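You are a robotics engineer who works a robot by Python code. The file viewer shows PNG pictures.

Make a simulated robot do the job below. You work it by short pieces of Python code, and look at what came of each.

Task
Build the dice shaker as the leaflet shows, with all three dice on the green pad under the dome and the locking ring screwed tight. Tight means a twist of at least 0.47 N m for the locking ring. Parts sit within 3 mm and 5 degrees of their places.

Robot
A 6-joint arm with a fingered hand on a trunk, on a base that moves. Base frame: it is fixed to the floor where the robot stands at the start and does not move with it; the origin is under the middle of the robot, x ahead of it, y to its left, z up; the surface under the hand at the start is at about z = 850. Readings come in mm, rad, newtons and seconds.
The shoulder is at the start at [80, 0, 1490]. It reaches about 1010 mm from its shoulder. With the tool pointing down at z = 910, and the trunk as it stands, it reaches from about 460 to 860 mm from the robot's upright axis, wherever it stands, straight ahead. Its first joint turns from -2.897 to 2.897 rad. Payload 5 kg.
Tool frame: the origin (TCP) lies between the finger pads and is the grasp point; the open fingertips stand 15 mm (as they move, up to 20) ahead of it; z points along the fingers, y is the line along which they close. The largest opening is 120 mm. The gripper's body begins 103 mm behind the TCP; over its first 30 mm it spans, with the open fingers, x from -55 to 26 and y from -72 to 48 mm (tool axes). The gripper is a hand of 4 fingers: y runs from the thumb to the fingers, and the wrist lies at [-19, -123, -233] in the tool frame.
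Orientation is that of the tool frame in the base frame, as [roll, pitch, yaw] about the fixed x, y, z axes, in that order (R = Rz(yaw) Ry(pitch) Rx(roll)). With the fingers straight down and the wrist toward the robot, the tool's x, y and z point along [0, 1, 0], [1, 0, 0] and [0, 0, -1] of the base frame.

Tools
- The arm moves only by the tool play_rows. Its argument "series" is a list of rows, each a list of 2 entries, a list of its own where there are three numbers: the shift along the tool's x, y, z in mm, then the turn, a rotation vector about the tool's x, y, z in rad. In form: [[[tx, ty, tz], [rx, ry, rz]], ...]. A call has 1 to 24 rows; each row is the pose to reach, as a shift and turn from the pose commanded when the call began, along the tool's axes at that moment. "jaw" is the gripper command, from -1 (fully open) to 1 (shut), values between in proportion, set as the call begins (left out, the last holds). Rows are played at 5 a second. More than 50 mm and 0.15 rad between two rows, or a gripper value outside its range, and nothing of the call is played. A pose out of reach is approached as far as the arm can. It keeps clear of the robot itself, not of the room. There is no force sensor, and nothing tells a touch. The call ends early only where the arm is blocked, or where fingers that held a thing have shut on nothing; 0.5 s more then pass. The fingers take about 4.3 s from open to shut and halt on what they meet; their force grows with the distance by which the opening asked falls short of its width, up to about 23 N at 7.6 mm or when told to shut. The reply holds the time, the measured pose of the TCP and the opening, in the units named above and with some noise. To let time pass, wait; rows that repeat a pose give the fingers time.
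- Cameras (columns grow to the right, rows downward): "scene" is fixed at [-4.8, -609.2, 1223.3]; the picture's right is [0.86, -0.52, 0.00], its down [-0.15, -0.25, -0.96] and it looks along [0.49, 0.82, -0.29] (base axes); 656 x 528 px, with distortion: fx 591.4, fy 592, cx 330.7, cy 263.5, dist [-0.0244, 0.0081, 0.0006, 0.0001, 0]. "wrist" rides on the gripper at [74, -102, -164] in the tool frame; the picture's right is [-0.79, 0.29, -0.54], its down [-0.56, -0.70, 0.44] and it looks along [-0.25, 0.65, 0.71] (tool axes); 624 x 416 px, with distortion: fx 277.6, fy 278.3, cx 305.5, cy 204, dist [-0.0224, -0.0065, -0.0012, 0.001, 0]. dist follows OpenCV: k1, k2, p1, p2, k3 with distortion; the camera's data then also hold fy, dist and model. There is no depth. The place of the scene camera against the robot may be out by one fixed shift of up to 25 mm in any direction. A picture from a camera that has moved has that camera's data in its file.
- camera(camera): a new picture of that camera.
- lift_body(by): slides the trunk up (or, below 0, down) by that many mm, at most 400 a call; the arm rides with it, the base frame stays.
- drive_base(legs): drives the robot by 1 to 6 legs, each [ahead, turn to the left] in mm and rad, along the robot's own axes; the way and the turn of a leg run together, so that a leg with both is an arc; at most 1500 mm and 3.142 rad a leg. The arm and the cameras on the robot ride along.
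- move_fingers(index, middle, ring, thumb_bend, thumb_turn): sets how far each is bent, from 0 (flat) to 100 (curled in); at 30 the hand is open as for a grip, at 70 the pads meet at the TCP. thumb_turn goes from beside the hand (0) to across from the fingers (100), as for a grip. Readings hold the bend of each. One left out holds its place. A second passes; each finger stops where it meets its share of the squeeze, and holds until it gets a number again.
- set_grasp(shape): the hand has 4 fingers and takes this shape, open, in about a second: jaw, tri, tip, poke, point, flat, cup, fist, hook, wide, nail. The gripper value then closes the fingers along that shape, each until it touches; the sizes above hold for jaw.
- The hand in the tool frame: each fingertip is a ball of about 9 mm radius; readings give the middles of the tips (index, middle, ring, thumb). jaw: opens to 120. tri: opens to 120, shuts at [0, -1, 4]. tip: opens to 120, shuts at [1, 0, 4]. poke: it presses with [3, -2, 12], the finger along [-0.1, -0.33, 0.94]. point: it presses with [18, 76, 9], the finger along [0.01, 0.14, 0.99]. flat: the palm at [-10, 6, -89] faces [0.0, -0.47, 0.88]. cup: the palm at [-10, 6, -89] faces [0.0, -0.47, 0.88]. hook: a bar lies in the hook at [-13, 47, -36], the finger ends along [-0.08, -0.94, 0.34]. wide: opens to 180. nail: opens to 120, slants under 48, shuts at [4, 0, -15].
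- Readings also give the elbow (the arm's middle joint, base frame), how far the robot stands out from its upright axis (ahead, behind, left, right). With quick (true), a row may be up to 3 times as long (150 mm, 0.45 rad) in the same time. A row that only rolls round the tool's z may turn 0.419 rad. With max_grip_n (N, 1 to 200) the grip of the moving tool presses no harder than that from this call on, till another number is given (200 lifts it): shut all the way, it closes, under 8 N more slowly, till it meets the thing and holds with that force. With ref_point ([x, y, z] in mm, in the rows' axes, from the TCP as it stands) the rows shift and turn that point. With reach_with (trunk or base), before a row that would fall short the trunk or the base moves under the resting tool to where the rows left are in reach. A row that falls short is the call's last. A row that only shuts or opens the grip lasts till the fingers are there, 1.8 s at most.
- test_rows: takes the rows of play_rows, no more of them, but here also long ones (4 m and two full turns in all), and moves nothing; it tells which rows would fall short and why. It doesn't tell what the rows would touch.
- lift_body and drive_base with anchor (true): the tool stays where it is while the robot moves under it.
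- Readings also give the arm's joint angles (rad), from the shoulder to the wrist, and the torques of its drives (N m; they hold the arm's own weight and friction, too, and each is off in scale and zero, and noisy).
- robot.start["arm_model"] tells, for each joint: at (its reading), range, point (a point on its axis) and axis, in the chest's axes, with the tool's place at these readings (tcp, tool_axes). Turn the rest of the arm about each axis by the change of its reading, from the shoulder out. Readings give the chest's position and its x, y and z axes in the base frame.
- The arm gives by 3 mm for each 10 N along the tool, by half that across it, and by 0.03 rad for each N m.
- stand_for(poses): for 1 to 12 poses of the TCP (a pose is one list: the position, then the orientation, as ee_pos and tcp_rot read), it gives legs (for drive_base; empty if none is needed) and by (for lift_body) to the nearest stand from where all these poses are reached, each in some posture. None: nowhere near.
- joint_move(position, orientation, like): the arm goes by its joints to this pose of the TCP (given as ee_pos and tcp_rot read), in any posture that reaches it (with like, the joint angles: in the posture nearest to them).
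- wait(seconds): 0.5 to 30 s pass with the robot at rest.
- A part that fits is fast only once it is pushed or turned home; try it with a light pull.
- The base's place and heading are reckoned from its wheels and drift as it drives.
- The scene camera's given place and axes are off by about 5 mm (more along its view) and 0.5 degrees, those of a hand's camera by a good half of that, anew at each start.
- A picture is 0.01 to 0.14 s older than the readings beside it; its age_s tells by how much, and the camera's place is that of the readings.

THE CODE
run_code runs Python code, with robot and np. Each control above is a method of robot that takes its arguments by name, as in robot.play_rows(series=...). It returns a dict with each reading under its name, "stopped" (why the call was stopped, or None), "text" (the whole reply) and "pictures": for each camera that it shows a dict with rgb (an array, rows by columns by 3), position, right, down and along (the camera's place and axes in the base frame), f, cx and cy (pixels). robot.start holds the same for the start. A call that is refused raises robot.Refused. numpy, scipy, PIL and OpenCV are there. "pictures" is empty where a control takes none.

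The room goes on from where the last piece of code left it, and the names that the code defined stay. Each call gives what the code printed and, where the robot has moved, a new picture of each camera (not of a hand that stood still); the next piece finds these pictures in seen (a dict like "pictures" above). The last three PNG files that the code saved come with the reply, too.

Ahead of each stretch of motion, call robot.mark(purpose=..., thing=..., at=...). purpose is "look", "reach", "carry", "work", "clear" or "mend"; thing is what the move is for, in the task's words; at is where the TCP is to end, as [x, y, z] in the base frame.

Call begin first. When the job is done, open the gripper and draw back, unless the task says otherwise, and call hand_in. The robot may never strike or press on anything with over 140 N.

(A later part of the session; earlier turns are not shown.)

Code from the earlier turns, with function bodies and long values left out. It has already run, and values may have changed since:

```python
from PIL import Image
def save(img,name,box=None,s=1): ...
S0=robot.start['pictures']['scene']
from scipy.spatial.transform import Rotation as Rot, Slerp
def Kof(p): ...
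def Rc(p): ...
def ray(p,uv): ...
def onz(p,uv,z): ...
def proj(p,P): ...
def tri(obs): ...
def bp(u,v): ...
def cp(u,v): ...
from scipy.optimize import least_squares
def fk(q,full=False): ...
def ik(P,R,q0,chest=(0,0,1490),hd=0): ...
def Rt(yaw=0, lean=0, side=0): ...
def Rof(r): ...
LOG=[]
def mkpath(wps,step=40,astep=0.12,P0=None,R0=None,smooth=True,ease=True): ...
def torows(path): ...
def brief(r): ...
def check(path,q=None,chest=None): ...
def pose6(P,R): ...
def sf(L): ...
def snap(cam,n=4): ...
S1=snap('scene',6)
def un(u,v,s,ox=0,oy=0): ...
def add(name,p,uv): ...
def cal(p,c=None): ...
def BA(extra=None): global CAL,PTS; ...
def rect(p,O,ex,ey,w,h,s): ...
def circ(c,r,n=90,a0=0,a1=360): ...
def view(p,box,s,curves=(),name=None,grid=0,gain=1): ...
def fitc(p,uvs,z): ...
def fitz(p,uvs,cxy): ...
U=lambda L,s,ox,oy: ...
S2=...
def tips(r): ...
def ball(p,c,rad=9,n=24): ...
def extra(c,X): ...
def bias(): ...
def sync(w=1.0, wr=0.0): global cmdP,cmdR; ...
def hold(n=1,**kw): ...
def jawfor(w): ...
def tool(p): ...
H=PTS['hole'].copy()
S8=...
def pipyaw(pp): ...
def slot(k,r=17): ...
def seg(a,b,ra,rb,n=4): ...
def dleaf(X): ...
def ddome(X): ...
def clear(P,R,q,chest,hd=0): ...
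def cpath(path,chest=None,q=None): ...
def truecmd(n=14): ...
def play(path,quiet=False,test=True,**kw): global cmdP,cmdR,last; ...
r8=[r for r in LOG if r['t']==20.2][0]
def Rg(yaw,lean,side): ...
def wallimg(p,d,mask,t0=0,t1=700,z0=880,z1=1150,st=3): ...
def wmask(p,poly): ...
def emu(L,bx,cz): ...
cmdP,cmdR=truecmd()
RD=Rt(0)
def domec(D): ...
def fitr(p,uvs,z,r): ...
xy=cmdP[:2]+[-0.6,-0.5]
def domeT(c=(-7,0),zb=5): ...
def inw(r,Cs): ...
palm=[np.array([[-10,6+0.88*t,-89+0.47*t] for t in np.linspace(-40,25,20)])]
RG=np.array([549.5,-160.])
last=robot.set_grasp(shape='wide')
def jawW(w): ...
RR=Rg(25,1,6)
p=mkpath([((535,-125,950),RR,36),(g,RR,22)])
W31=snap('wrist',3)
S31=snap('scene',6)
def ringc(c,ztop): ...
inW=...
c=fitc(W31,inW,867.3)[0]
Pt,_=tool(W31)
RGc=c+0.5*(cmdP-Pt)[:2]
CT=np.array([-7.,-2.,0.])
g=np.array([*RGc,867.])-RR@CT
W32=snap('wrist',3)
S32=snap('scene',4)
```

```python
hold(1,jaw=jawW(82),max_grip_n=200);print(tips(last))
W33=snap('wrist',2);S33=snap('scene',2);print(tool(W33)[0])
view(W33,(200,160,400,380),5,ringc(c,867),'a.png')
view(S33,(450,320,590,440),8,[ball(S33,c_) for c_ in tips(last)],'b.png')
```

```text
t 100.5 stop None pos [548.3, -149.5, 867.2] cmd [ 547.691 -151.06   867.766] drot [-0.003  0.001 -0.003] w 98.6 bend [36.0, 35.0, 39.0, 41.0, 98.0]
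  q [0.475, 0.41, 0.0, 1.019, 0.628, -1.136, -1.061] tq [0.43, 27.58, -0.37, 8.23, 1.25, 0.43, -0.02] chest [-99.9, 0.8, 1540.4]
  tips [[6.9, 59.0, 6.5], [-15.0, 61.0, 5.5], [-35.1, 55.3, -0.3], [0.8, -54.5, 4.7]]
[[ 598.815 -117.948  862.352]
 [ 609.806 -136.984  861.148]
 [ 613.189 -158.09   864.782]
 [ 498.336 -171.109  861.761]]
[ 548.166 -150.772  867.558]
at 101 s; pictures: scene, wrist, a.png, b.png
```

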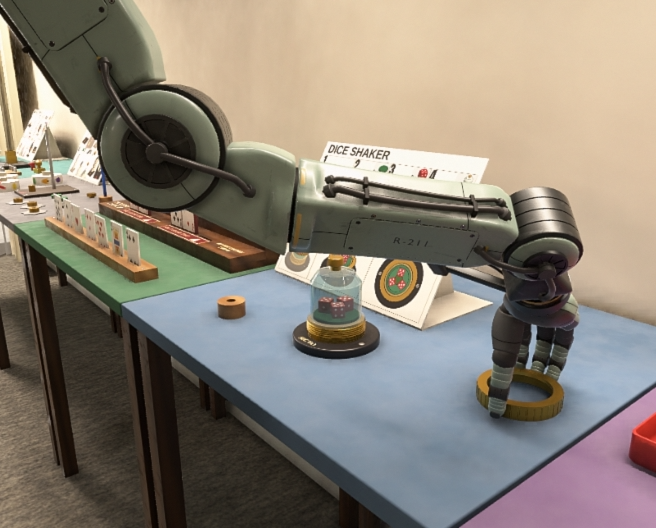

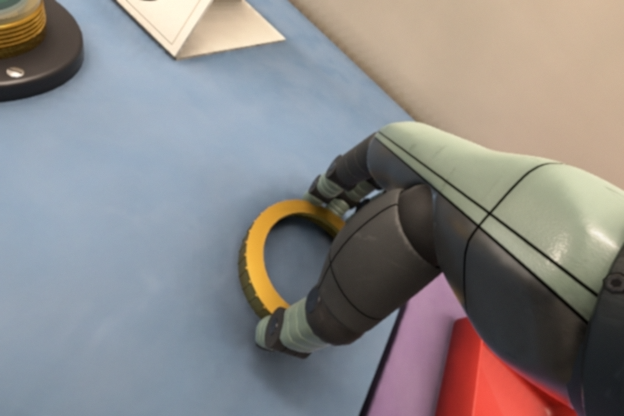

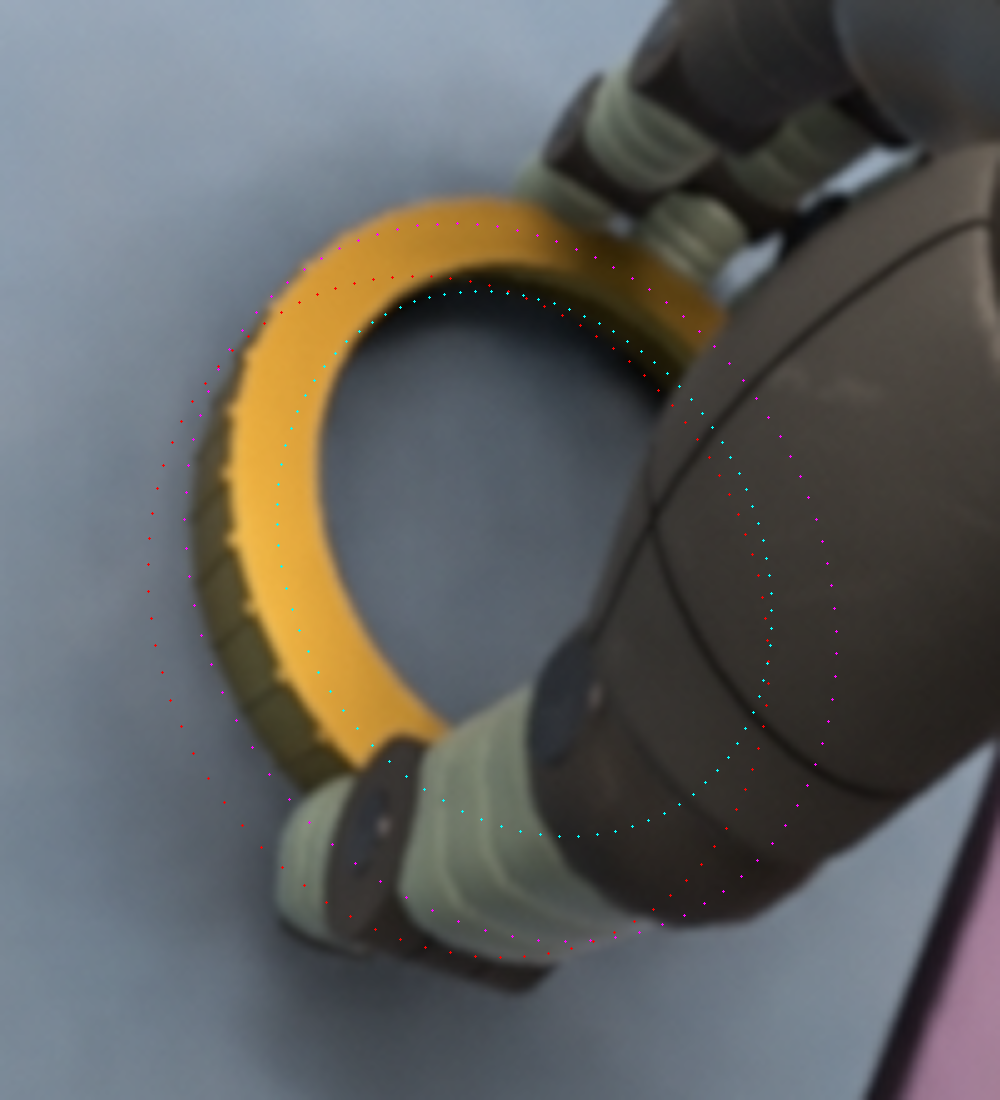

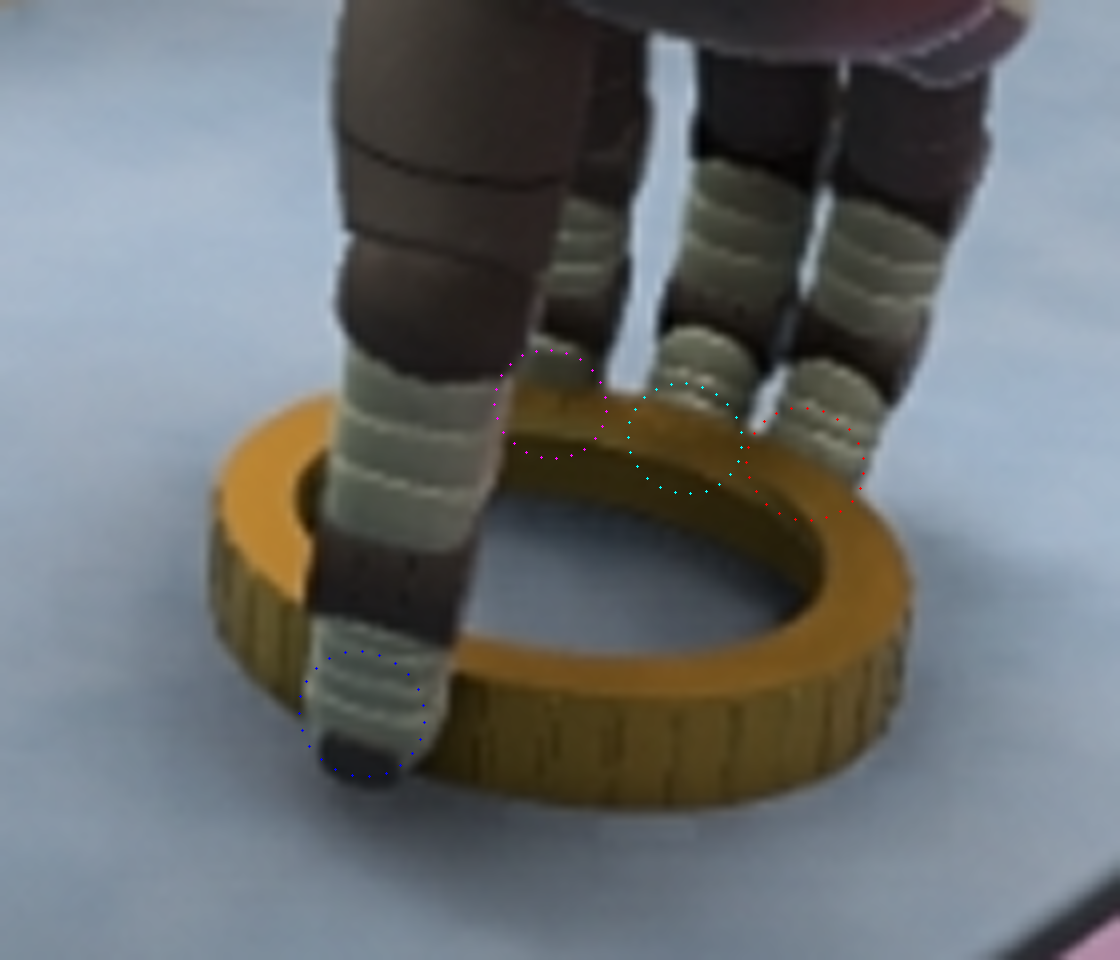

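```python
from scipy.ndimage import map_coordinates
def rpts(x,r,dz,ang):
    Rr=Rot.from_rotvec([x[3],x[4],0]).as_matrix()
    return x[:3]+np.c_[r*np.cos(ang),r*np.sin(ang),dz+0*ang]@Rr.T
def edges(p,x,r,dz,ang,sign,w=3,ch=None,th=10):
    c=cal(p);uv=proj(c,rpts(x,r,dz,ang));t=proj(c,rpts(x,r,dz,ang+.01))-uv;t/=np.linalg.norm(t,axis=1)[:,None]
    n=np.c_[t[:,1],-t[:,0]];o=proj(c,rpts(x,r+1,dz,ang))-uv;n*=np.sign((n*o).sum(1))[:,None]
    I=p['rgb'].astype(float);I=I[...,0]-0.6*I[...,2] if ch is None else I@np.array(ch)
    s=np.arange(-w-1,w+1.01,.25);Q=uv[:,None]+s[None,:,None]*n[:,None]
    v=map_coordinates(I,[Q[...,1],Q[...,0]],order=3);g=sign*(v[:,4:]-v[:,:-4]);ss=s[2:-2]
    k=g.argmax(1);gm=g.max(1);ok=(gm>th)&(k>0)&(k<len(ss)-1)
    W=np.clip(g-0.6*gm[:,None],0,None)*(abs(ss[None]-ss[k][:,None])<1.6);d=(W*ss).sum(1)/(W.sum(1)+1e-9)
    return ang[ok],(uv+d[:,None]*n)[ok],n[ok]
def fitring(specs,x0,prior=None,ws=(5,3,2)):
    x=np.array(x0,float)
    for w in ws:
        E=[(sp,edges(sp[0],x,*sp[1:5],w,*sp[5:])) for sp in specs]
        def f(x):
            r=[((proj(cal(sp[0]),rpts(x,sp[1],sp[2],a))-uv)*n).sum(1)/0.5 for sp,(a,uv,n) in E if len(a)]
            if prior is not None: r.append((x-np.array(x0))/np.array(prior))
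            return np.concatenate(r)
        s=least_squares(f,x,loss='cauchy',x_scale=[1,1,1,.02,.02]);x=s.x
    print('fit',x[:3].round(2),'tilt deg',np.degrees(x[3:]).round(2),'n',[len(e[1][0]) for e in E],'med',np.median(abs(s.fun)).round(2));return x
def arc(a,b,st=3): return np.radians(np.arange(a,b,st))
def wspec(p,yaw): return [(p,40.35,0,arc(yaw-15,yaw+155),1),(p,52.6,0,arc(yaw-8,yaw+150),-1)]
def rcurves(x): return [rpts(x,52.6,0,arc(0,360,4)),rpts(x,40.35,0,arc(0,360,4)),rpts(x,52.6,-17,arc(0,360,4))]
def inhand(p,x):
    Pt,Rtt=tool(p);return Rtt.T@(x[:3]-Pt),Rtt.T@Rot.from_rotvec([x[3],x[4],0]).apply([0,0,1.])
for p_,x0 in [(W31,[549.5,-157.4,867,0,0]),(W32,[549.5,-159,867,0,0]),(W33,[555,-156,867,0,0])]:
    x=fitring(wspec(p_,25),x0);print(inhand(p_,x))
for p_,x0 in [(S32,[550.5,-157.4,867,0,0]),(S33,[556,-155,867,0,0])]:
    xs=fitring([(p_,40.35,0,arc(-130,160),1),(p_,52.6,0,arc(-130,185),-1),(p_,52.6,-17,arc(-135,-60),-1,(1,0,-1))],x0)
view(W33,(200,160,400,380),5,rcurves(x),'a.png')
for yaw in (60,75,90,105,120):
    print(yaw);cpath([(np.array([*H[:2],z]),Rg(yaw,1,6)) for z in (1020,970,900)])
```

```text
fit [ 547.61 -158.21  871.76] tilt deg [-1.01  2.07] n [57, 53] med 0.17
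(array([-8.876, -6.128, 32.267]), array([ 0.103,  0.054, -0.993]))
fit [ 548.73 -159.26  870.19] tilt deg [-1.15  0.76] n [50, 53] med 0.18
(array([-7.664, -3.232, -3.333]), array([ 0.113,  0.033, -0.993]))
fit [ 556.04 -156.49  869.73] tilt deg [-0.78  0.89] n [51, 44] med 0.25
(array([-8.236,  4.788, -2.947]), array([ 0.106,  0.033, -0.994]))
fit [ 556.79 -152.9   863.81] tilt deg [ 0.34 -0.13] n [60, 95, 25] med 0.41
fit [ 563.1  -150.83  864.36] tilt deg [0.01 0.37] n [71, 95, 25] med 0.47
60
[ 461.  123. 1020.] [ 0.02  0.22  1.75  0.62 -1.67 -0.87] {'e': 0.0, 'hand': 150, 'cam': 341, 'arm': 297, 'wall': 358, 'dome': 215, 'elbow': [107.0, -2.0, 1152.0]}
[461. 123. 970.] [ 0.02  0.19  1.63  0.62 -1.55 -0.96] {'e': 0.0, 'hand': 125, 'cam': 316, 'arm': 273, 'wall': 358, 'dome': 193, 'elbow': [97.0, -2.0, 1149.0]}
[461. 123. 900.] [ 0.02  0.19  1.44  0.63 -1.39 -1.07] {'e': 0.0, 'hand': 90, 'cam': 281, 'arm': 239, 'wall': 358, 'dome': 153, 'elbow': [94.0, -2.0, 1148.0]}
75
[ 461.  123. 1020.] [ 0.02  0.3   1.63  0.69 -1.79 -1.09] {'e': 0.0, 'hand': 153, 'cam': 327, 'arm': 269, 'wall': 358, 'dome': 213, 'elbow': [139.0, -3.0, 1164.0]}
[461. 123. 970.] [ 0.02  0.28  1.51  0.67 -1.68 -1.18] {'e': 0.0, 'hand': 129, 'cam': 302, 'arm': 245, 'wall': 358, 'dome': 191, 'elbow': [130.0, -3.0, 1160.0]}
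[461. 123. 900.] [ 0.02  0.28  1.31  0.67 -1.52 -1.31] {'e': 0.0, 'hand': 94, 'cam': 268, 'arm': 211, 'wall': 358, 'dome': 155, 'elbow': [130.0, -3.0, 1160.0]}
90
[ 461.  123. 1020.] [ 0.01  0.39  1.5   0.71 -1.91 -1.31] {'e': 0.0, 'hand': 160, 'cam': 309, 'arm': 239, 'wall': 355, 'dome': 212, 'elbow': [170.0, -1.0, 1178.0]}
[461. 123. 970.] [ 0.01  0.37  1.38  0.68 -1.8  -1.4 ] {'e': 0.0, 'hand': 135, 'cam': 284, 'arm': 215, 'wall': 355, 'dome': 194, 'elbow': [163.0, -1.0, 1175.0]}
[461. 123. 900.] [ 0.01  0.38  1.16  0.66 -1.64 -1.53] {'e': 0.0, 'hand': 100, 'cam': 250, 'arm': 182, 'wall': 355, 'dome': 153, 'elbow': [166.0, -1.0, 1176.0]}
105
[ 461.  123. 1020.] [-0.02  0.47  1.37  0.69 -2.01 -1.53] {'e': 1.9, 'hand': 164, 'cam': 287, 'arm': 208, 'wall': 322, 'dome': 218, 'elbow': [198.0, 5.0, 1194.0]}
[461. 123. 970.] [-0.02  0.46  1.24  0.66 -1.9  -1.62] {'e': 0.0, 'hand': 139, 'cam': 263, 'arm': 184, 'wall': 322, 'dome': 201, 'elbow': [194.0, 5.0, 1192.0]}
[461. 123. 900.] [-0.02  0.48  1.01  0.62 -1.73 -1.75] {'e': 0.0, 'hand': 104, 'cam': 229, 'arm': 151, 'wall': 322, 'dome': 148, 'elbow': [201.0, 5.0, 1196.0]}
120
[ 461.  123. 1020.] [-0.06  0.56  1.15  0.63 -2.01 -1.78] {'e': 30.9, 'hand': 166, 'cam': 263, 'arm': 162, 'wall': 293, 'dome': 226, 'elbow': [229.0, 17.0, 1217.0]}
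[461. 123. 970.] [-0.06  0.54  1.11  0.6  -1.99 -1.85] {'e': 0.0, 'hand': 141, 'cam': 238, 'arm': 156, 'wall': 293, 'dome': 206, 'elbow': [221.0, 15.0, 1210.0]}
[461. 123. 900.] [-0.06  0.57  0.84  0.55 -1.79 -1.98] {'e': 0.0, 'hand': 106, 'cam': 204, 'arm': 121, 'wall': 293, 'dome': 153, 'elbow': [233.0, 16.0, 1220.0]}
at 101 s; pictures: a.png
```

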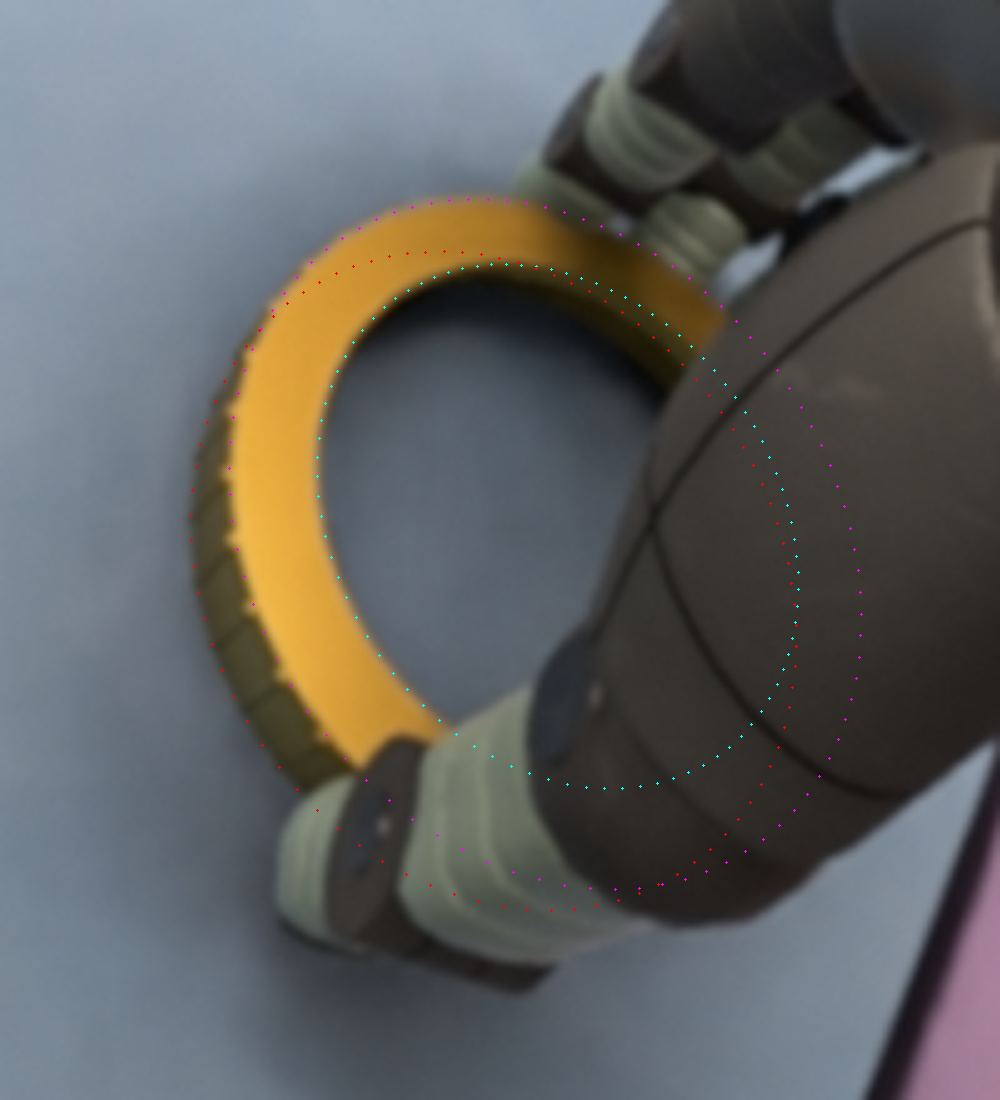

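```python
x=fitring(wspec(W33,25),[556.5,-156.3,867,0,0],prior=[99,99,.02,1e-4,1e-4])
CR,nR=inhand(W33,x);print(CR,nR)
def rp(c,ztop,yaw,ct=None,lean=1,side=6):
    R=Rg(yaw,lean,side);return np.array([c[0],c[1],ztop])-R@(CR if ct is None else ct),R
AX=np.array([460.0,121.5])
robot.mark(purpose='carry',thing='locking ring',at=rp(AX,900,100)[0].tolist())
p=mkpath([(cmdP+[0,0,16],RR,10),(*rp((540,-120),945,35),34),(*rp((497,-10),1012,58),42),(*rp((466,100),1018,78),36),(*rp(AX,1004,86),18),(*rp(AX,972,100),14)])
cpath(p[::3])
play(p[:9]);
W34=snap('wrist',2);Pt,Rtt=tool(W34)
x=fitring(wspec(W34,55),[*(Pt+Rtt@CR),0,0]);print(inhand(W34,x))
view(W34,(200,160,400,380),5,rcurves(x),'a.png')
```

```text
fit [ 557.69 -156.11  867.  ] tilt deg [-0.  0.] n [50, 45] med 0.24
[-8.849  6.409 -0.243] [ 0.1    0.013 -0.995]
[ 548. -151.  873.] [ 0.48  0.41  1.03  0.63 -1.15 -1.06] {'e': 0.0, 'hand': 199, 'cam': 298, 'arm': 360, 'wall': 319, 'dome': 49, 'elbow': [157.0, -91.0, 1183.0]}
[ 532. -121.  937.] [ 0.45  0.36  1.29  0.62 -1.4  -1.03] {'e': 0.0, 'hand': 183, 'cam': 327, 'arm': 371, 'wall': 327, 'dome': 51, 'elbow': [143.0, -78.0, 1174.0]}
[495. -32. 999.] [ 0.33  0.32  1.55  0.66 -1.69 -1.08] {'e': 0.0, 'hand': 155, 'cam': 347, 'arm': 346, 'wall': 345, 'dome': 94, 'elbow': [135.0, -52.0, 1166.0]}
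[ 464.   69. 1017.] [ 0.13  0.31  1.61  0.7  -1.83 -1.16] {'e': 0.0, 'hand': 155, 'cam': 337, 'arm': 291, 'wall': 361, 'dome': 167, 'elbow': [139.0, -21.0, 1164.0]}
[451. 115. 993.] [ 0.02  0.36  1.47  0.7  -1.88 -1.37] {'e': 0.0, 'hand': 156, 'cam': 304, 'arm': 235, 'wall': 363, 'dome': 195, 'elbow': [158.0, -3.0, 1173.0]}
t 102.8 stop None pos [471.8, 33.4, 1013.8] cmd [ 473.209   34.846 1015.146] drot [-0.001 -0.002  0.002] w 98.7 bend [36.0, 36.0, 39.0, 40.0, 99.0]
  q [0.202, 0.302, 0.0, 1.616, 0.689, -1.798, -1.129] tq [0.66, 25.38, -0.31, 8.1, 1.65, 0.38, 0.04] chest [-99.0, -0.1, 1540.7]
  tips [[6.9, 59.0, 6.5], [-14.1, 59.8, 4.9], [-34.8, 54.5, 1.5], [-0.1, -54.9, 3.7]]
fit [ 482.08   36.43 1012.98] tilt deg [-0.59  1.2 ] n [36, 44] med 0.4
(array([-8.874,  5.369, -0.886]), array([ 0.087,  0.034, -0.996]))
at 103 s; pictures: scene, wrist, a.png
```

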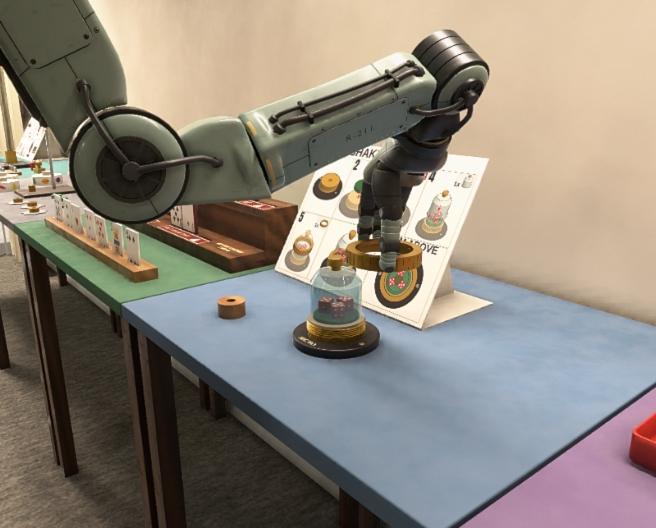

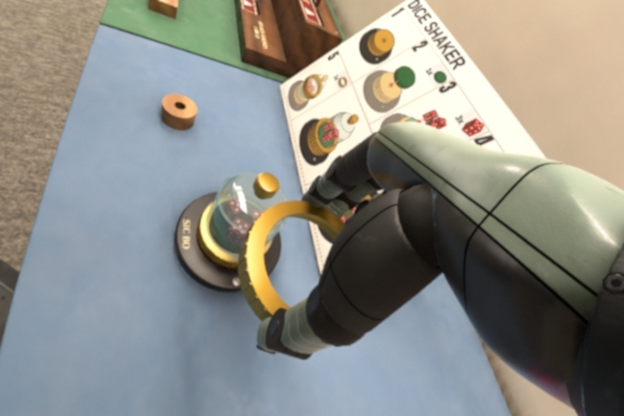

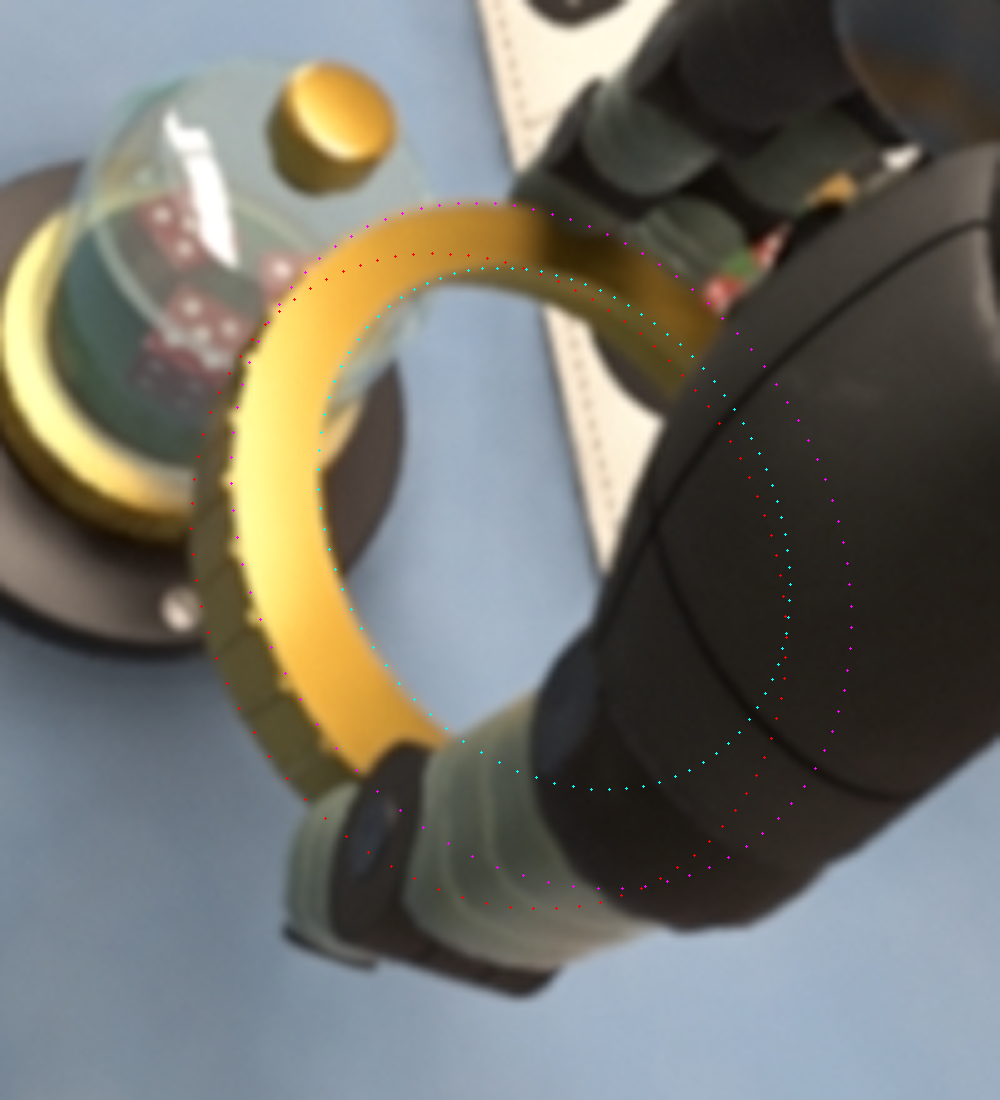

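```python
play(p[9:])
W35=snap('wrist',3);S35=snap('scene',4);Pt,Rtt=tool(W35);print(Pt,Pt+Rtt@CR)
x=np.array([*(Pt+Rtt@CR),0,0])
view(W35,(170,170,370,390),5,rcurves(x)[:2]+domec(H)[1:],'a.png')
view(S35,(280,230,395,360),9,rcurves(np.array([*H[:2],971,0,0])),'b.png')
```

```text
t 104.4 stop None pos [453.1, 113.6, 971.9] cmd [452.408 113.658 972.573] drot [0.007 0.002 0.   ] w 100.2 bend [36.0, 36.0, 40.0, 39.0, 99.0]
  q [0.007, 0.405, 0.0, 1.333, 0.681, -1.897, -1.546] tq [0.48, 27.58, -0.35, 8.3, 1.56, -0.08, 0.1] chest [-99.2, -0.5, 1540.7]
  tips [[8.2, 57.9, 6.5], [-13.7, 60.0, 5.1], [-35.9, 54.7, -0.3], [-0.1, -54.9, 3.7]]
[451.797 115.438 971.071] [459.383 123.289 970.545]
at 104 s; pictures: scene, wrist, a.png, b.png
```

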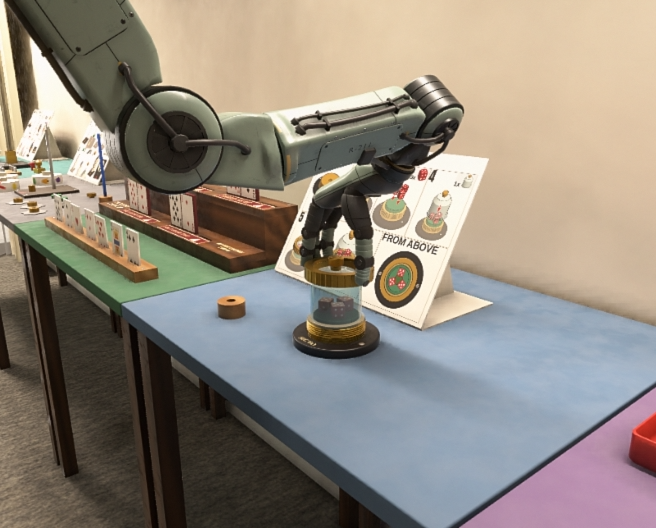

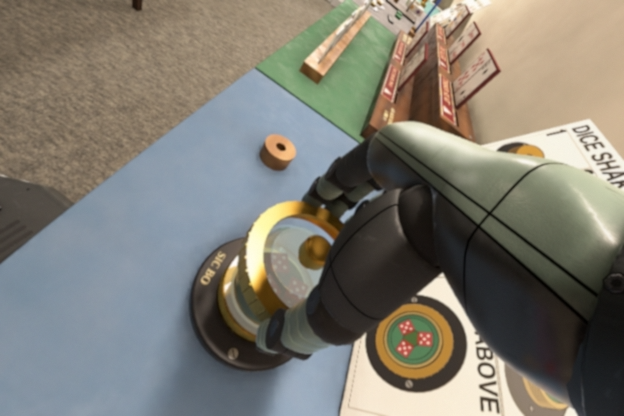

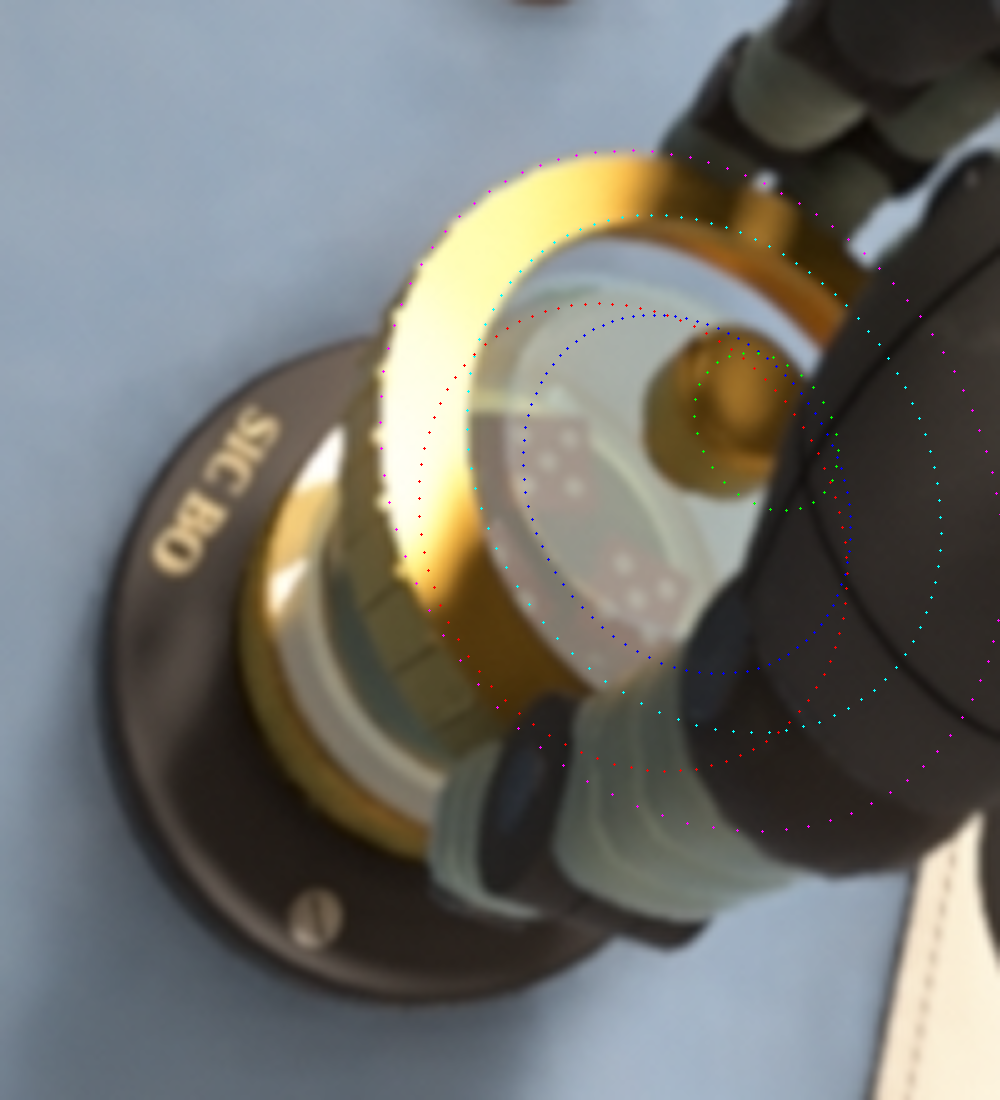

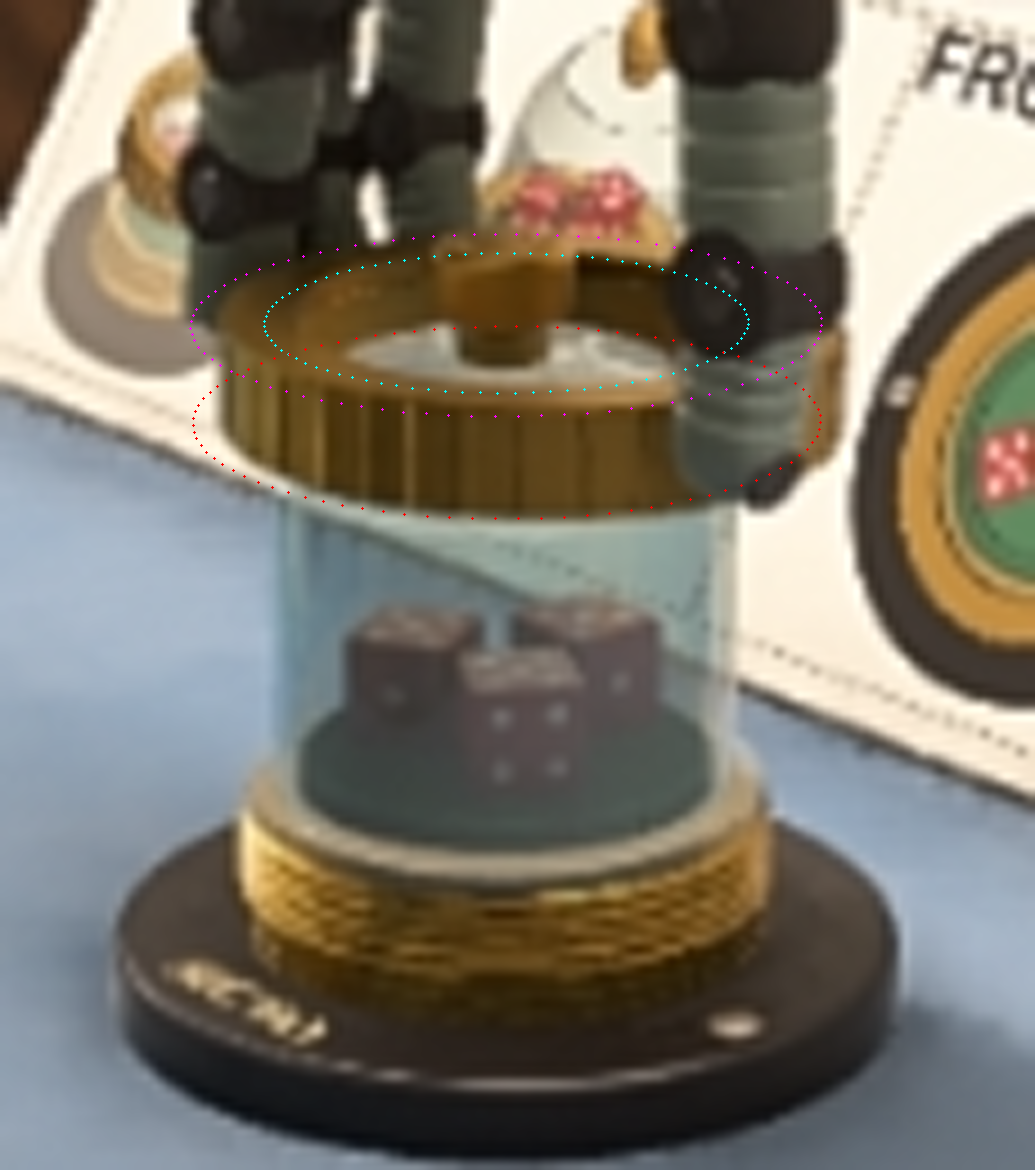

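```python
print('screw',onz(cal(W35),un(316,919,5,170,170),863.4)-PTS['scrR'])
print('screw34',onz(cal(W34),un(183,608,5,200,160),863.4)-PTS['scrR'], 'knob34',onz(cal(W34),un(338,110,5,200,160),982.2)-H)
print('dometop',fitr(W35,U([(660,290),(590,290),(540,330),(510,400),(508,490),(545,575),(610,630)],5,170,170),960.2,28.8))
print('shoulder',fitr(W35,U([(500,305),(540,282),(600,275),(660,287),(710,315)],5,170,170),943.7,39.4))
print('knob',fitr(W35,U([(690,345),(730,325),(770,337),(800,368)],5,170,170),980.2,12.1),fitr(W35,U([(655,390),(643,430),(660,472),(700,498),(740,500)],5,170,170),970.5,12.1))
print('flange',fitr(W35,U([(340,425),(285,490),(265,570),(280,660),(330,755),(420,828)],5,170,170),888,45.3))
sb=U([(220,430),(250,467),(330,498),(430,516),(540,521),(650,513),(710,503),(825,462)],9,280,230)
for z in (952,953,954,955): print(z,fitr(S35,sb,z,52.6))
for k in ('BL','BR'): print(k,proj(cal(W34),PTS[k]))
view(W35,(180,225,320,380),6,[circ((*H[:2],862),66.5),circ((*H[:2],850),66.5),[PTS['scrR']]],'a.png')
```

```text
screw [-5.278  0.366  0.024]
screw34 [-4.414  0.099  0.024] knob34 [-4.079  1.621 96.029]
dometop (array([455.8, 123.8]), np.float64(0.83))
shoulder (array([457.74, 126.49]), np.float64(0.41))
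knob (array([457.09, 126.37]), np.float64(0.17)) (array([456.98, 125.72]), np.float64(0.67))
flange (array([455.92, 124.91]), np.float64(0.51))
952 (array([467.19, 124.33]), np.float64(0.3))
953 (array([465.69, 121.87]), np.float64(0.26))
954 (array([464.19, 119.41]), np.float64(0.23))
955 (array([462.69, 116.96]), np.float64(0.22))
BL [[281.366  85.964]]
BR [[324.459 282.205]]
at 104 s; pictures: a.png
```

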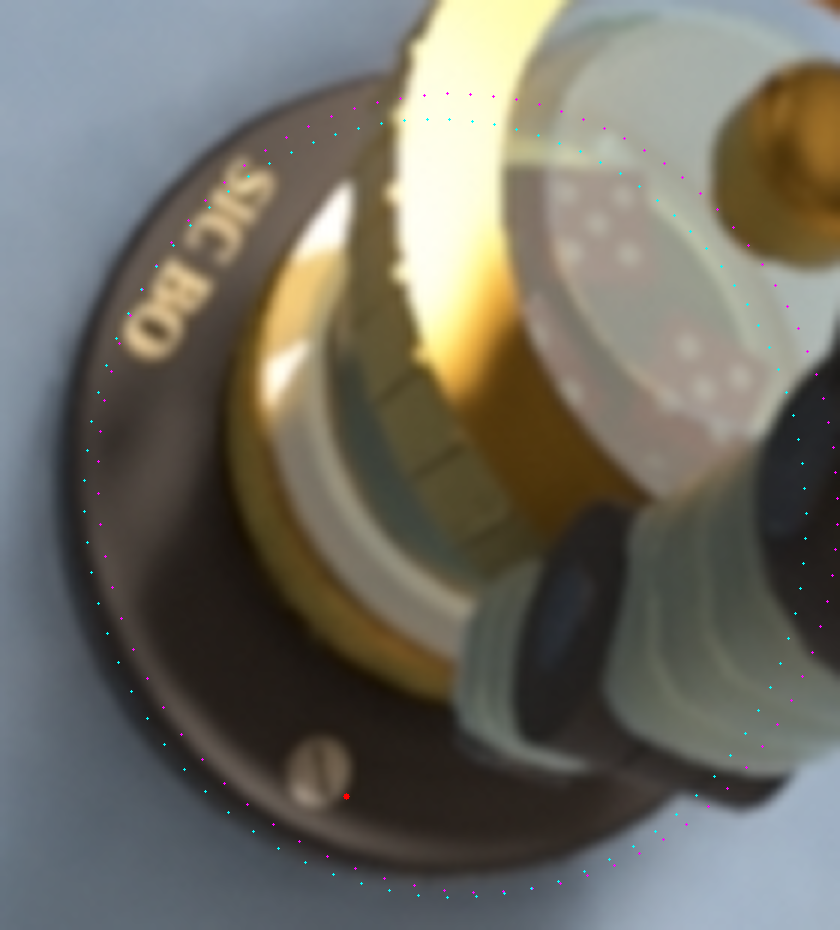

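```python
AX=AX+[-3.6,2.5]
play(mkpath([(*rp(AX,965,100),5),(*rp(AX,940,100),6),(*rp(AX,913,100),9)]))
W36=snap('wrist',3);S36=snap('scene',4);Pt,Rtt=tool(W36);print(Pt,Pt+Rtt@CR)
x=np.array([*(Pt+Rtt@CR),0,0])
view(W36,(190,170,390,390),5,rcurves(x)[:2],'a.png')
view(S36,(280,215,395,365),8,rcurves(np.array([*H[:2],912,0,0]))[::2],'b.png',gain=1.3)
```

```text
t 106.7 stop None pos [449.6, 115.8, 914.3] cmd [448.808 116.158 913.573] drot [ 0.003 -0.002 -0.003] w 98.3 bend [36.0, 36.0, 40.0, 40.0, 98.0]
  q [0.002, 0.394, 0.0, 1.182, 0.649, -1.761, -1.646] tq [0.56, 27.38, -0.65, 8.01, 1.53, -0.27, 0.05] chest [-99.3, -0.6, 1540.7]
  tips [[6.8, 58.1, 6.6], [-13.7, 60.0, 5.1], [-35.9, 54.7, -0.3], [0.8, -54.8, 3.7]]
[449.428 117.24  913.024] [457.03  125.073 912.478]
at 107 s; pictures: scene, wrist, a.png, b.png
```

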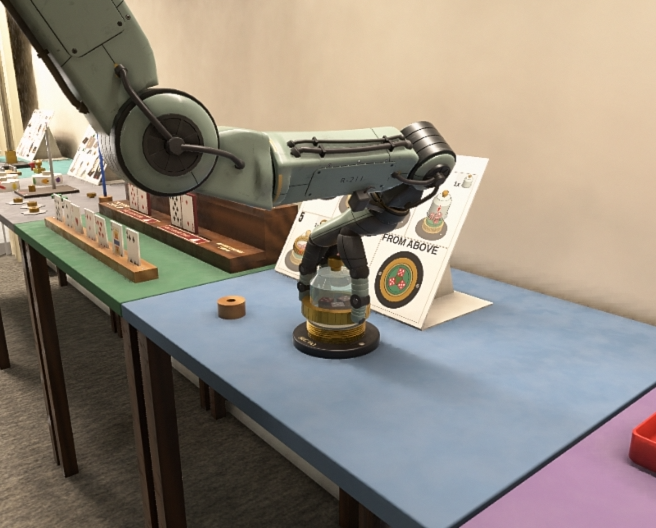

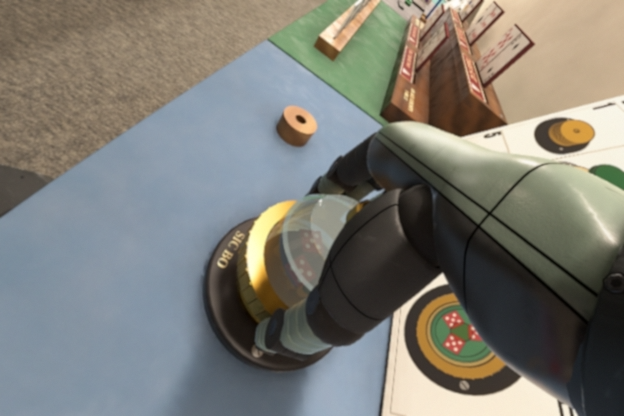

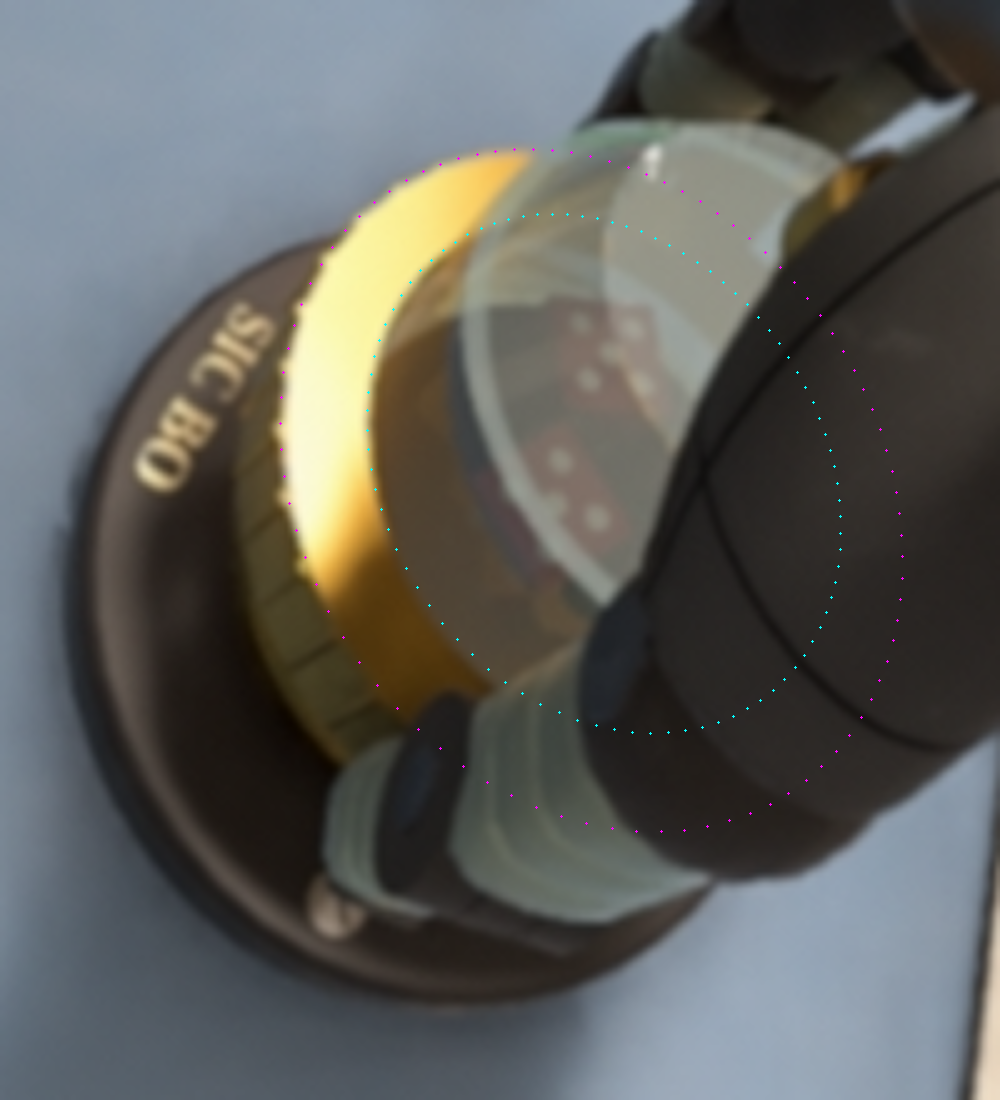

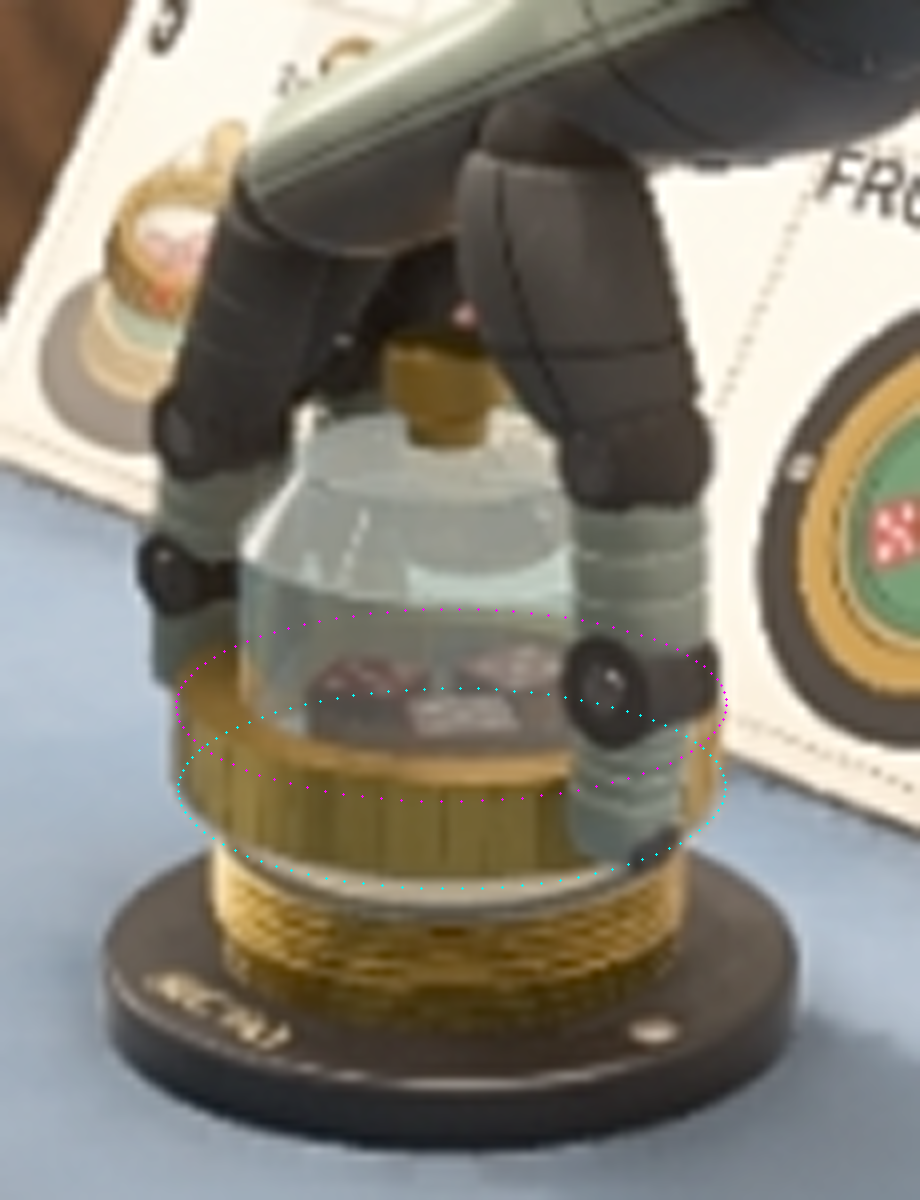

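```python
robot.mark(purpose='carry',thing='locking ring',at=rp(AX,898,100)[0].tolist())
for z in (903,900,897):
    r=play(mkpath([(*rp(AX,z,100),3.5)]));ZR=z
    if r['joint torques'][1]<25.3: break
W37=snap('wrist',3);S37=snap('scene',4);Pt,Rtt=tool(W37);print(ZR,Pt,Pt+Rtt@CR)
x=np.array([*(Pt+Rtt@CR),0,0])
view(W37,(190,170,390,390),5,rcurves(x)[:2],'a.png')
view(S37,(280,215,395,365),8,rcurves(np.array([*H[:2],900,0,0]))[::2],'b.png',gain=1.3)
```

```text
t 107.7 stop None pos [449.5, 116.9, 904.9] cmd [448.808 116.158 903.573] drot [ 0.002 -0.004 -0.003] w 98.4 bend [36.0, 36.0, 40.0, 40.0, 98.0]
  q [0.002, 0.4, 0.0, 1.145, 0.646, -1.735, -1.665] tq [0.1, 27.27, -0.48, 7.89, 1.59, -0.31, 0.1] chest [-99.2, -0.6, 1540.7]
  tips [[6.8, 58.1, 6.6], [-13.7, 60.0, 5.1], [-35.9, 54.7, -0.3], [0.8, -54.8, 3.7]]
t 108.2 stop None pos [449.7, 117.2, 900.9] cmd [448.808 116.158 900.573] drot [ 0.003 -0.005 -0.002] w 98.7 bend [36.0, 36.0, 39.0, 41.0, 99.0]
  q [0.0, 0.4, 0.0, 1.136, 0.644, -1.728, -1.67] tq [0.57, 26.14, -0.38, 7.43, 1.3, -0.14, 0.03] chest [-99.5, -0.5, 1540.7]
  tips [[7.3, 58.9, 6.1], [-15.2, 60.1, 4.9], [-35.4, 56.1, -0.1], [-0.1, -54.8, 3.6]]
t 108.7 stop None pos [449.5, 117.1, 900.5] cmd [448.808 116.158 897.573] drot [ 0.003 -0.01  -0.004] w 98.7 bend [36.0, 36.0, 39.0, 41.0, 99.0]
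  q [0.002, 0.398, 0.0, 1.138, 0.646, -1.724, -1.674] tq [0.86, 21.31, -0.73, 6.16, 0.46, -0.36, 0.09] chest [-100.1, 0.3, 1540.1]
  tips [[7.2, 58.1, 6.4], [-15.2, 60.1, 4.9], [-35.4, 56.1, -0.1], [-0.1, -54.8, 3.6]]
897 [448.399 116.371 900.018] [456.014 124.196 899.526]
at 109 s; pictures: scene, wrist, a.png, b.png
```

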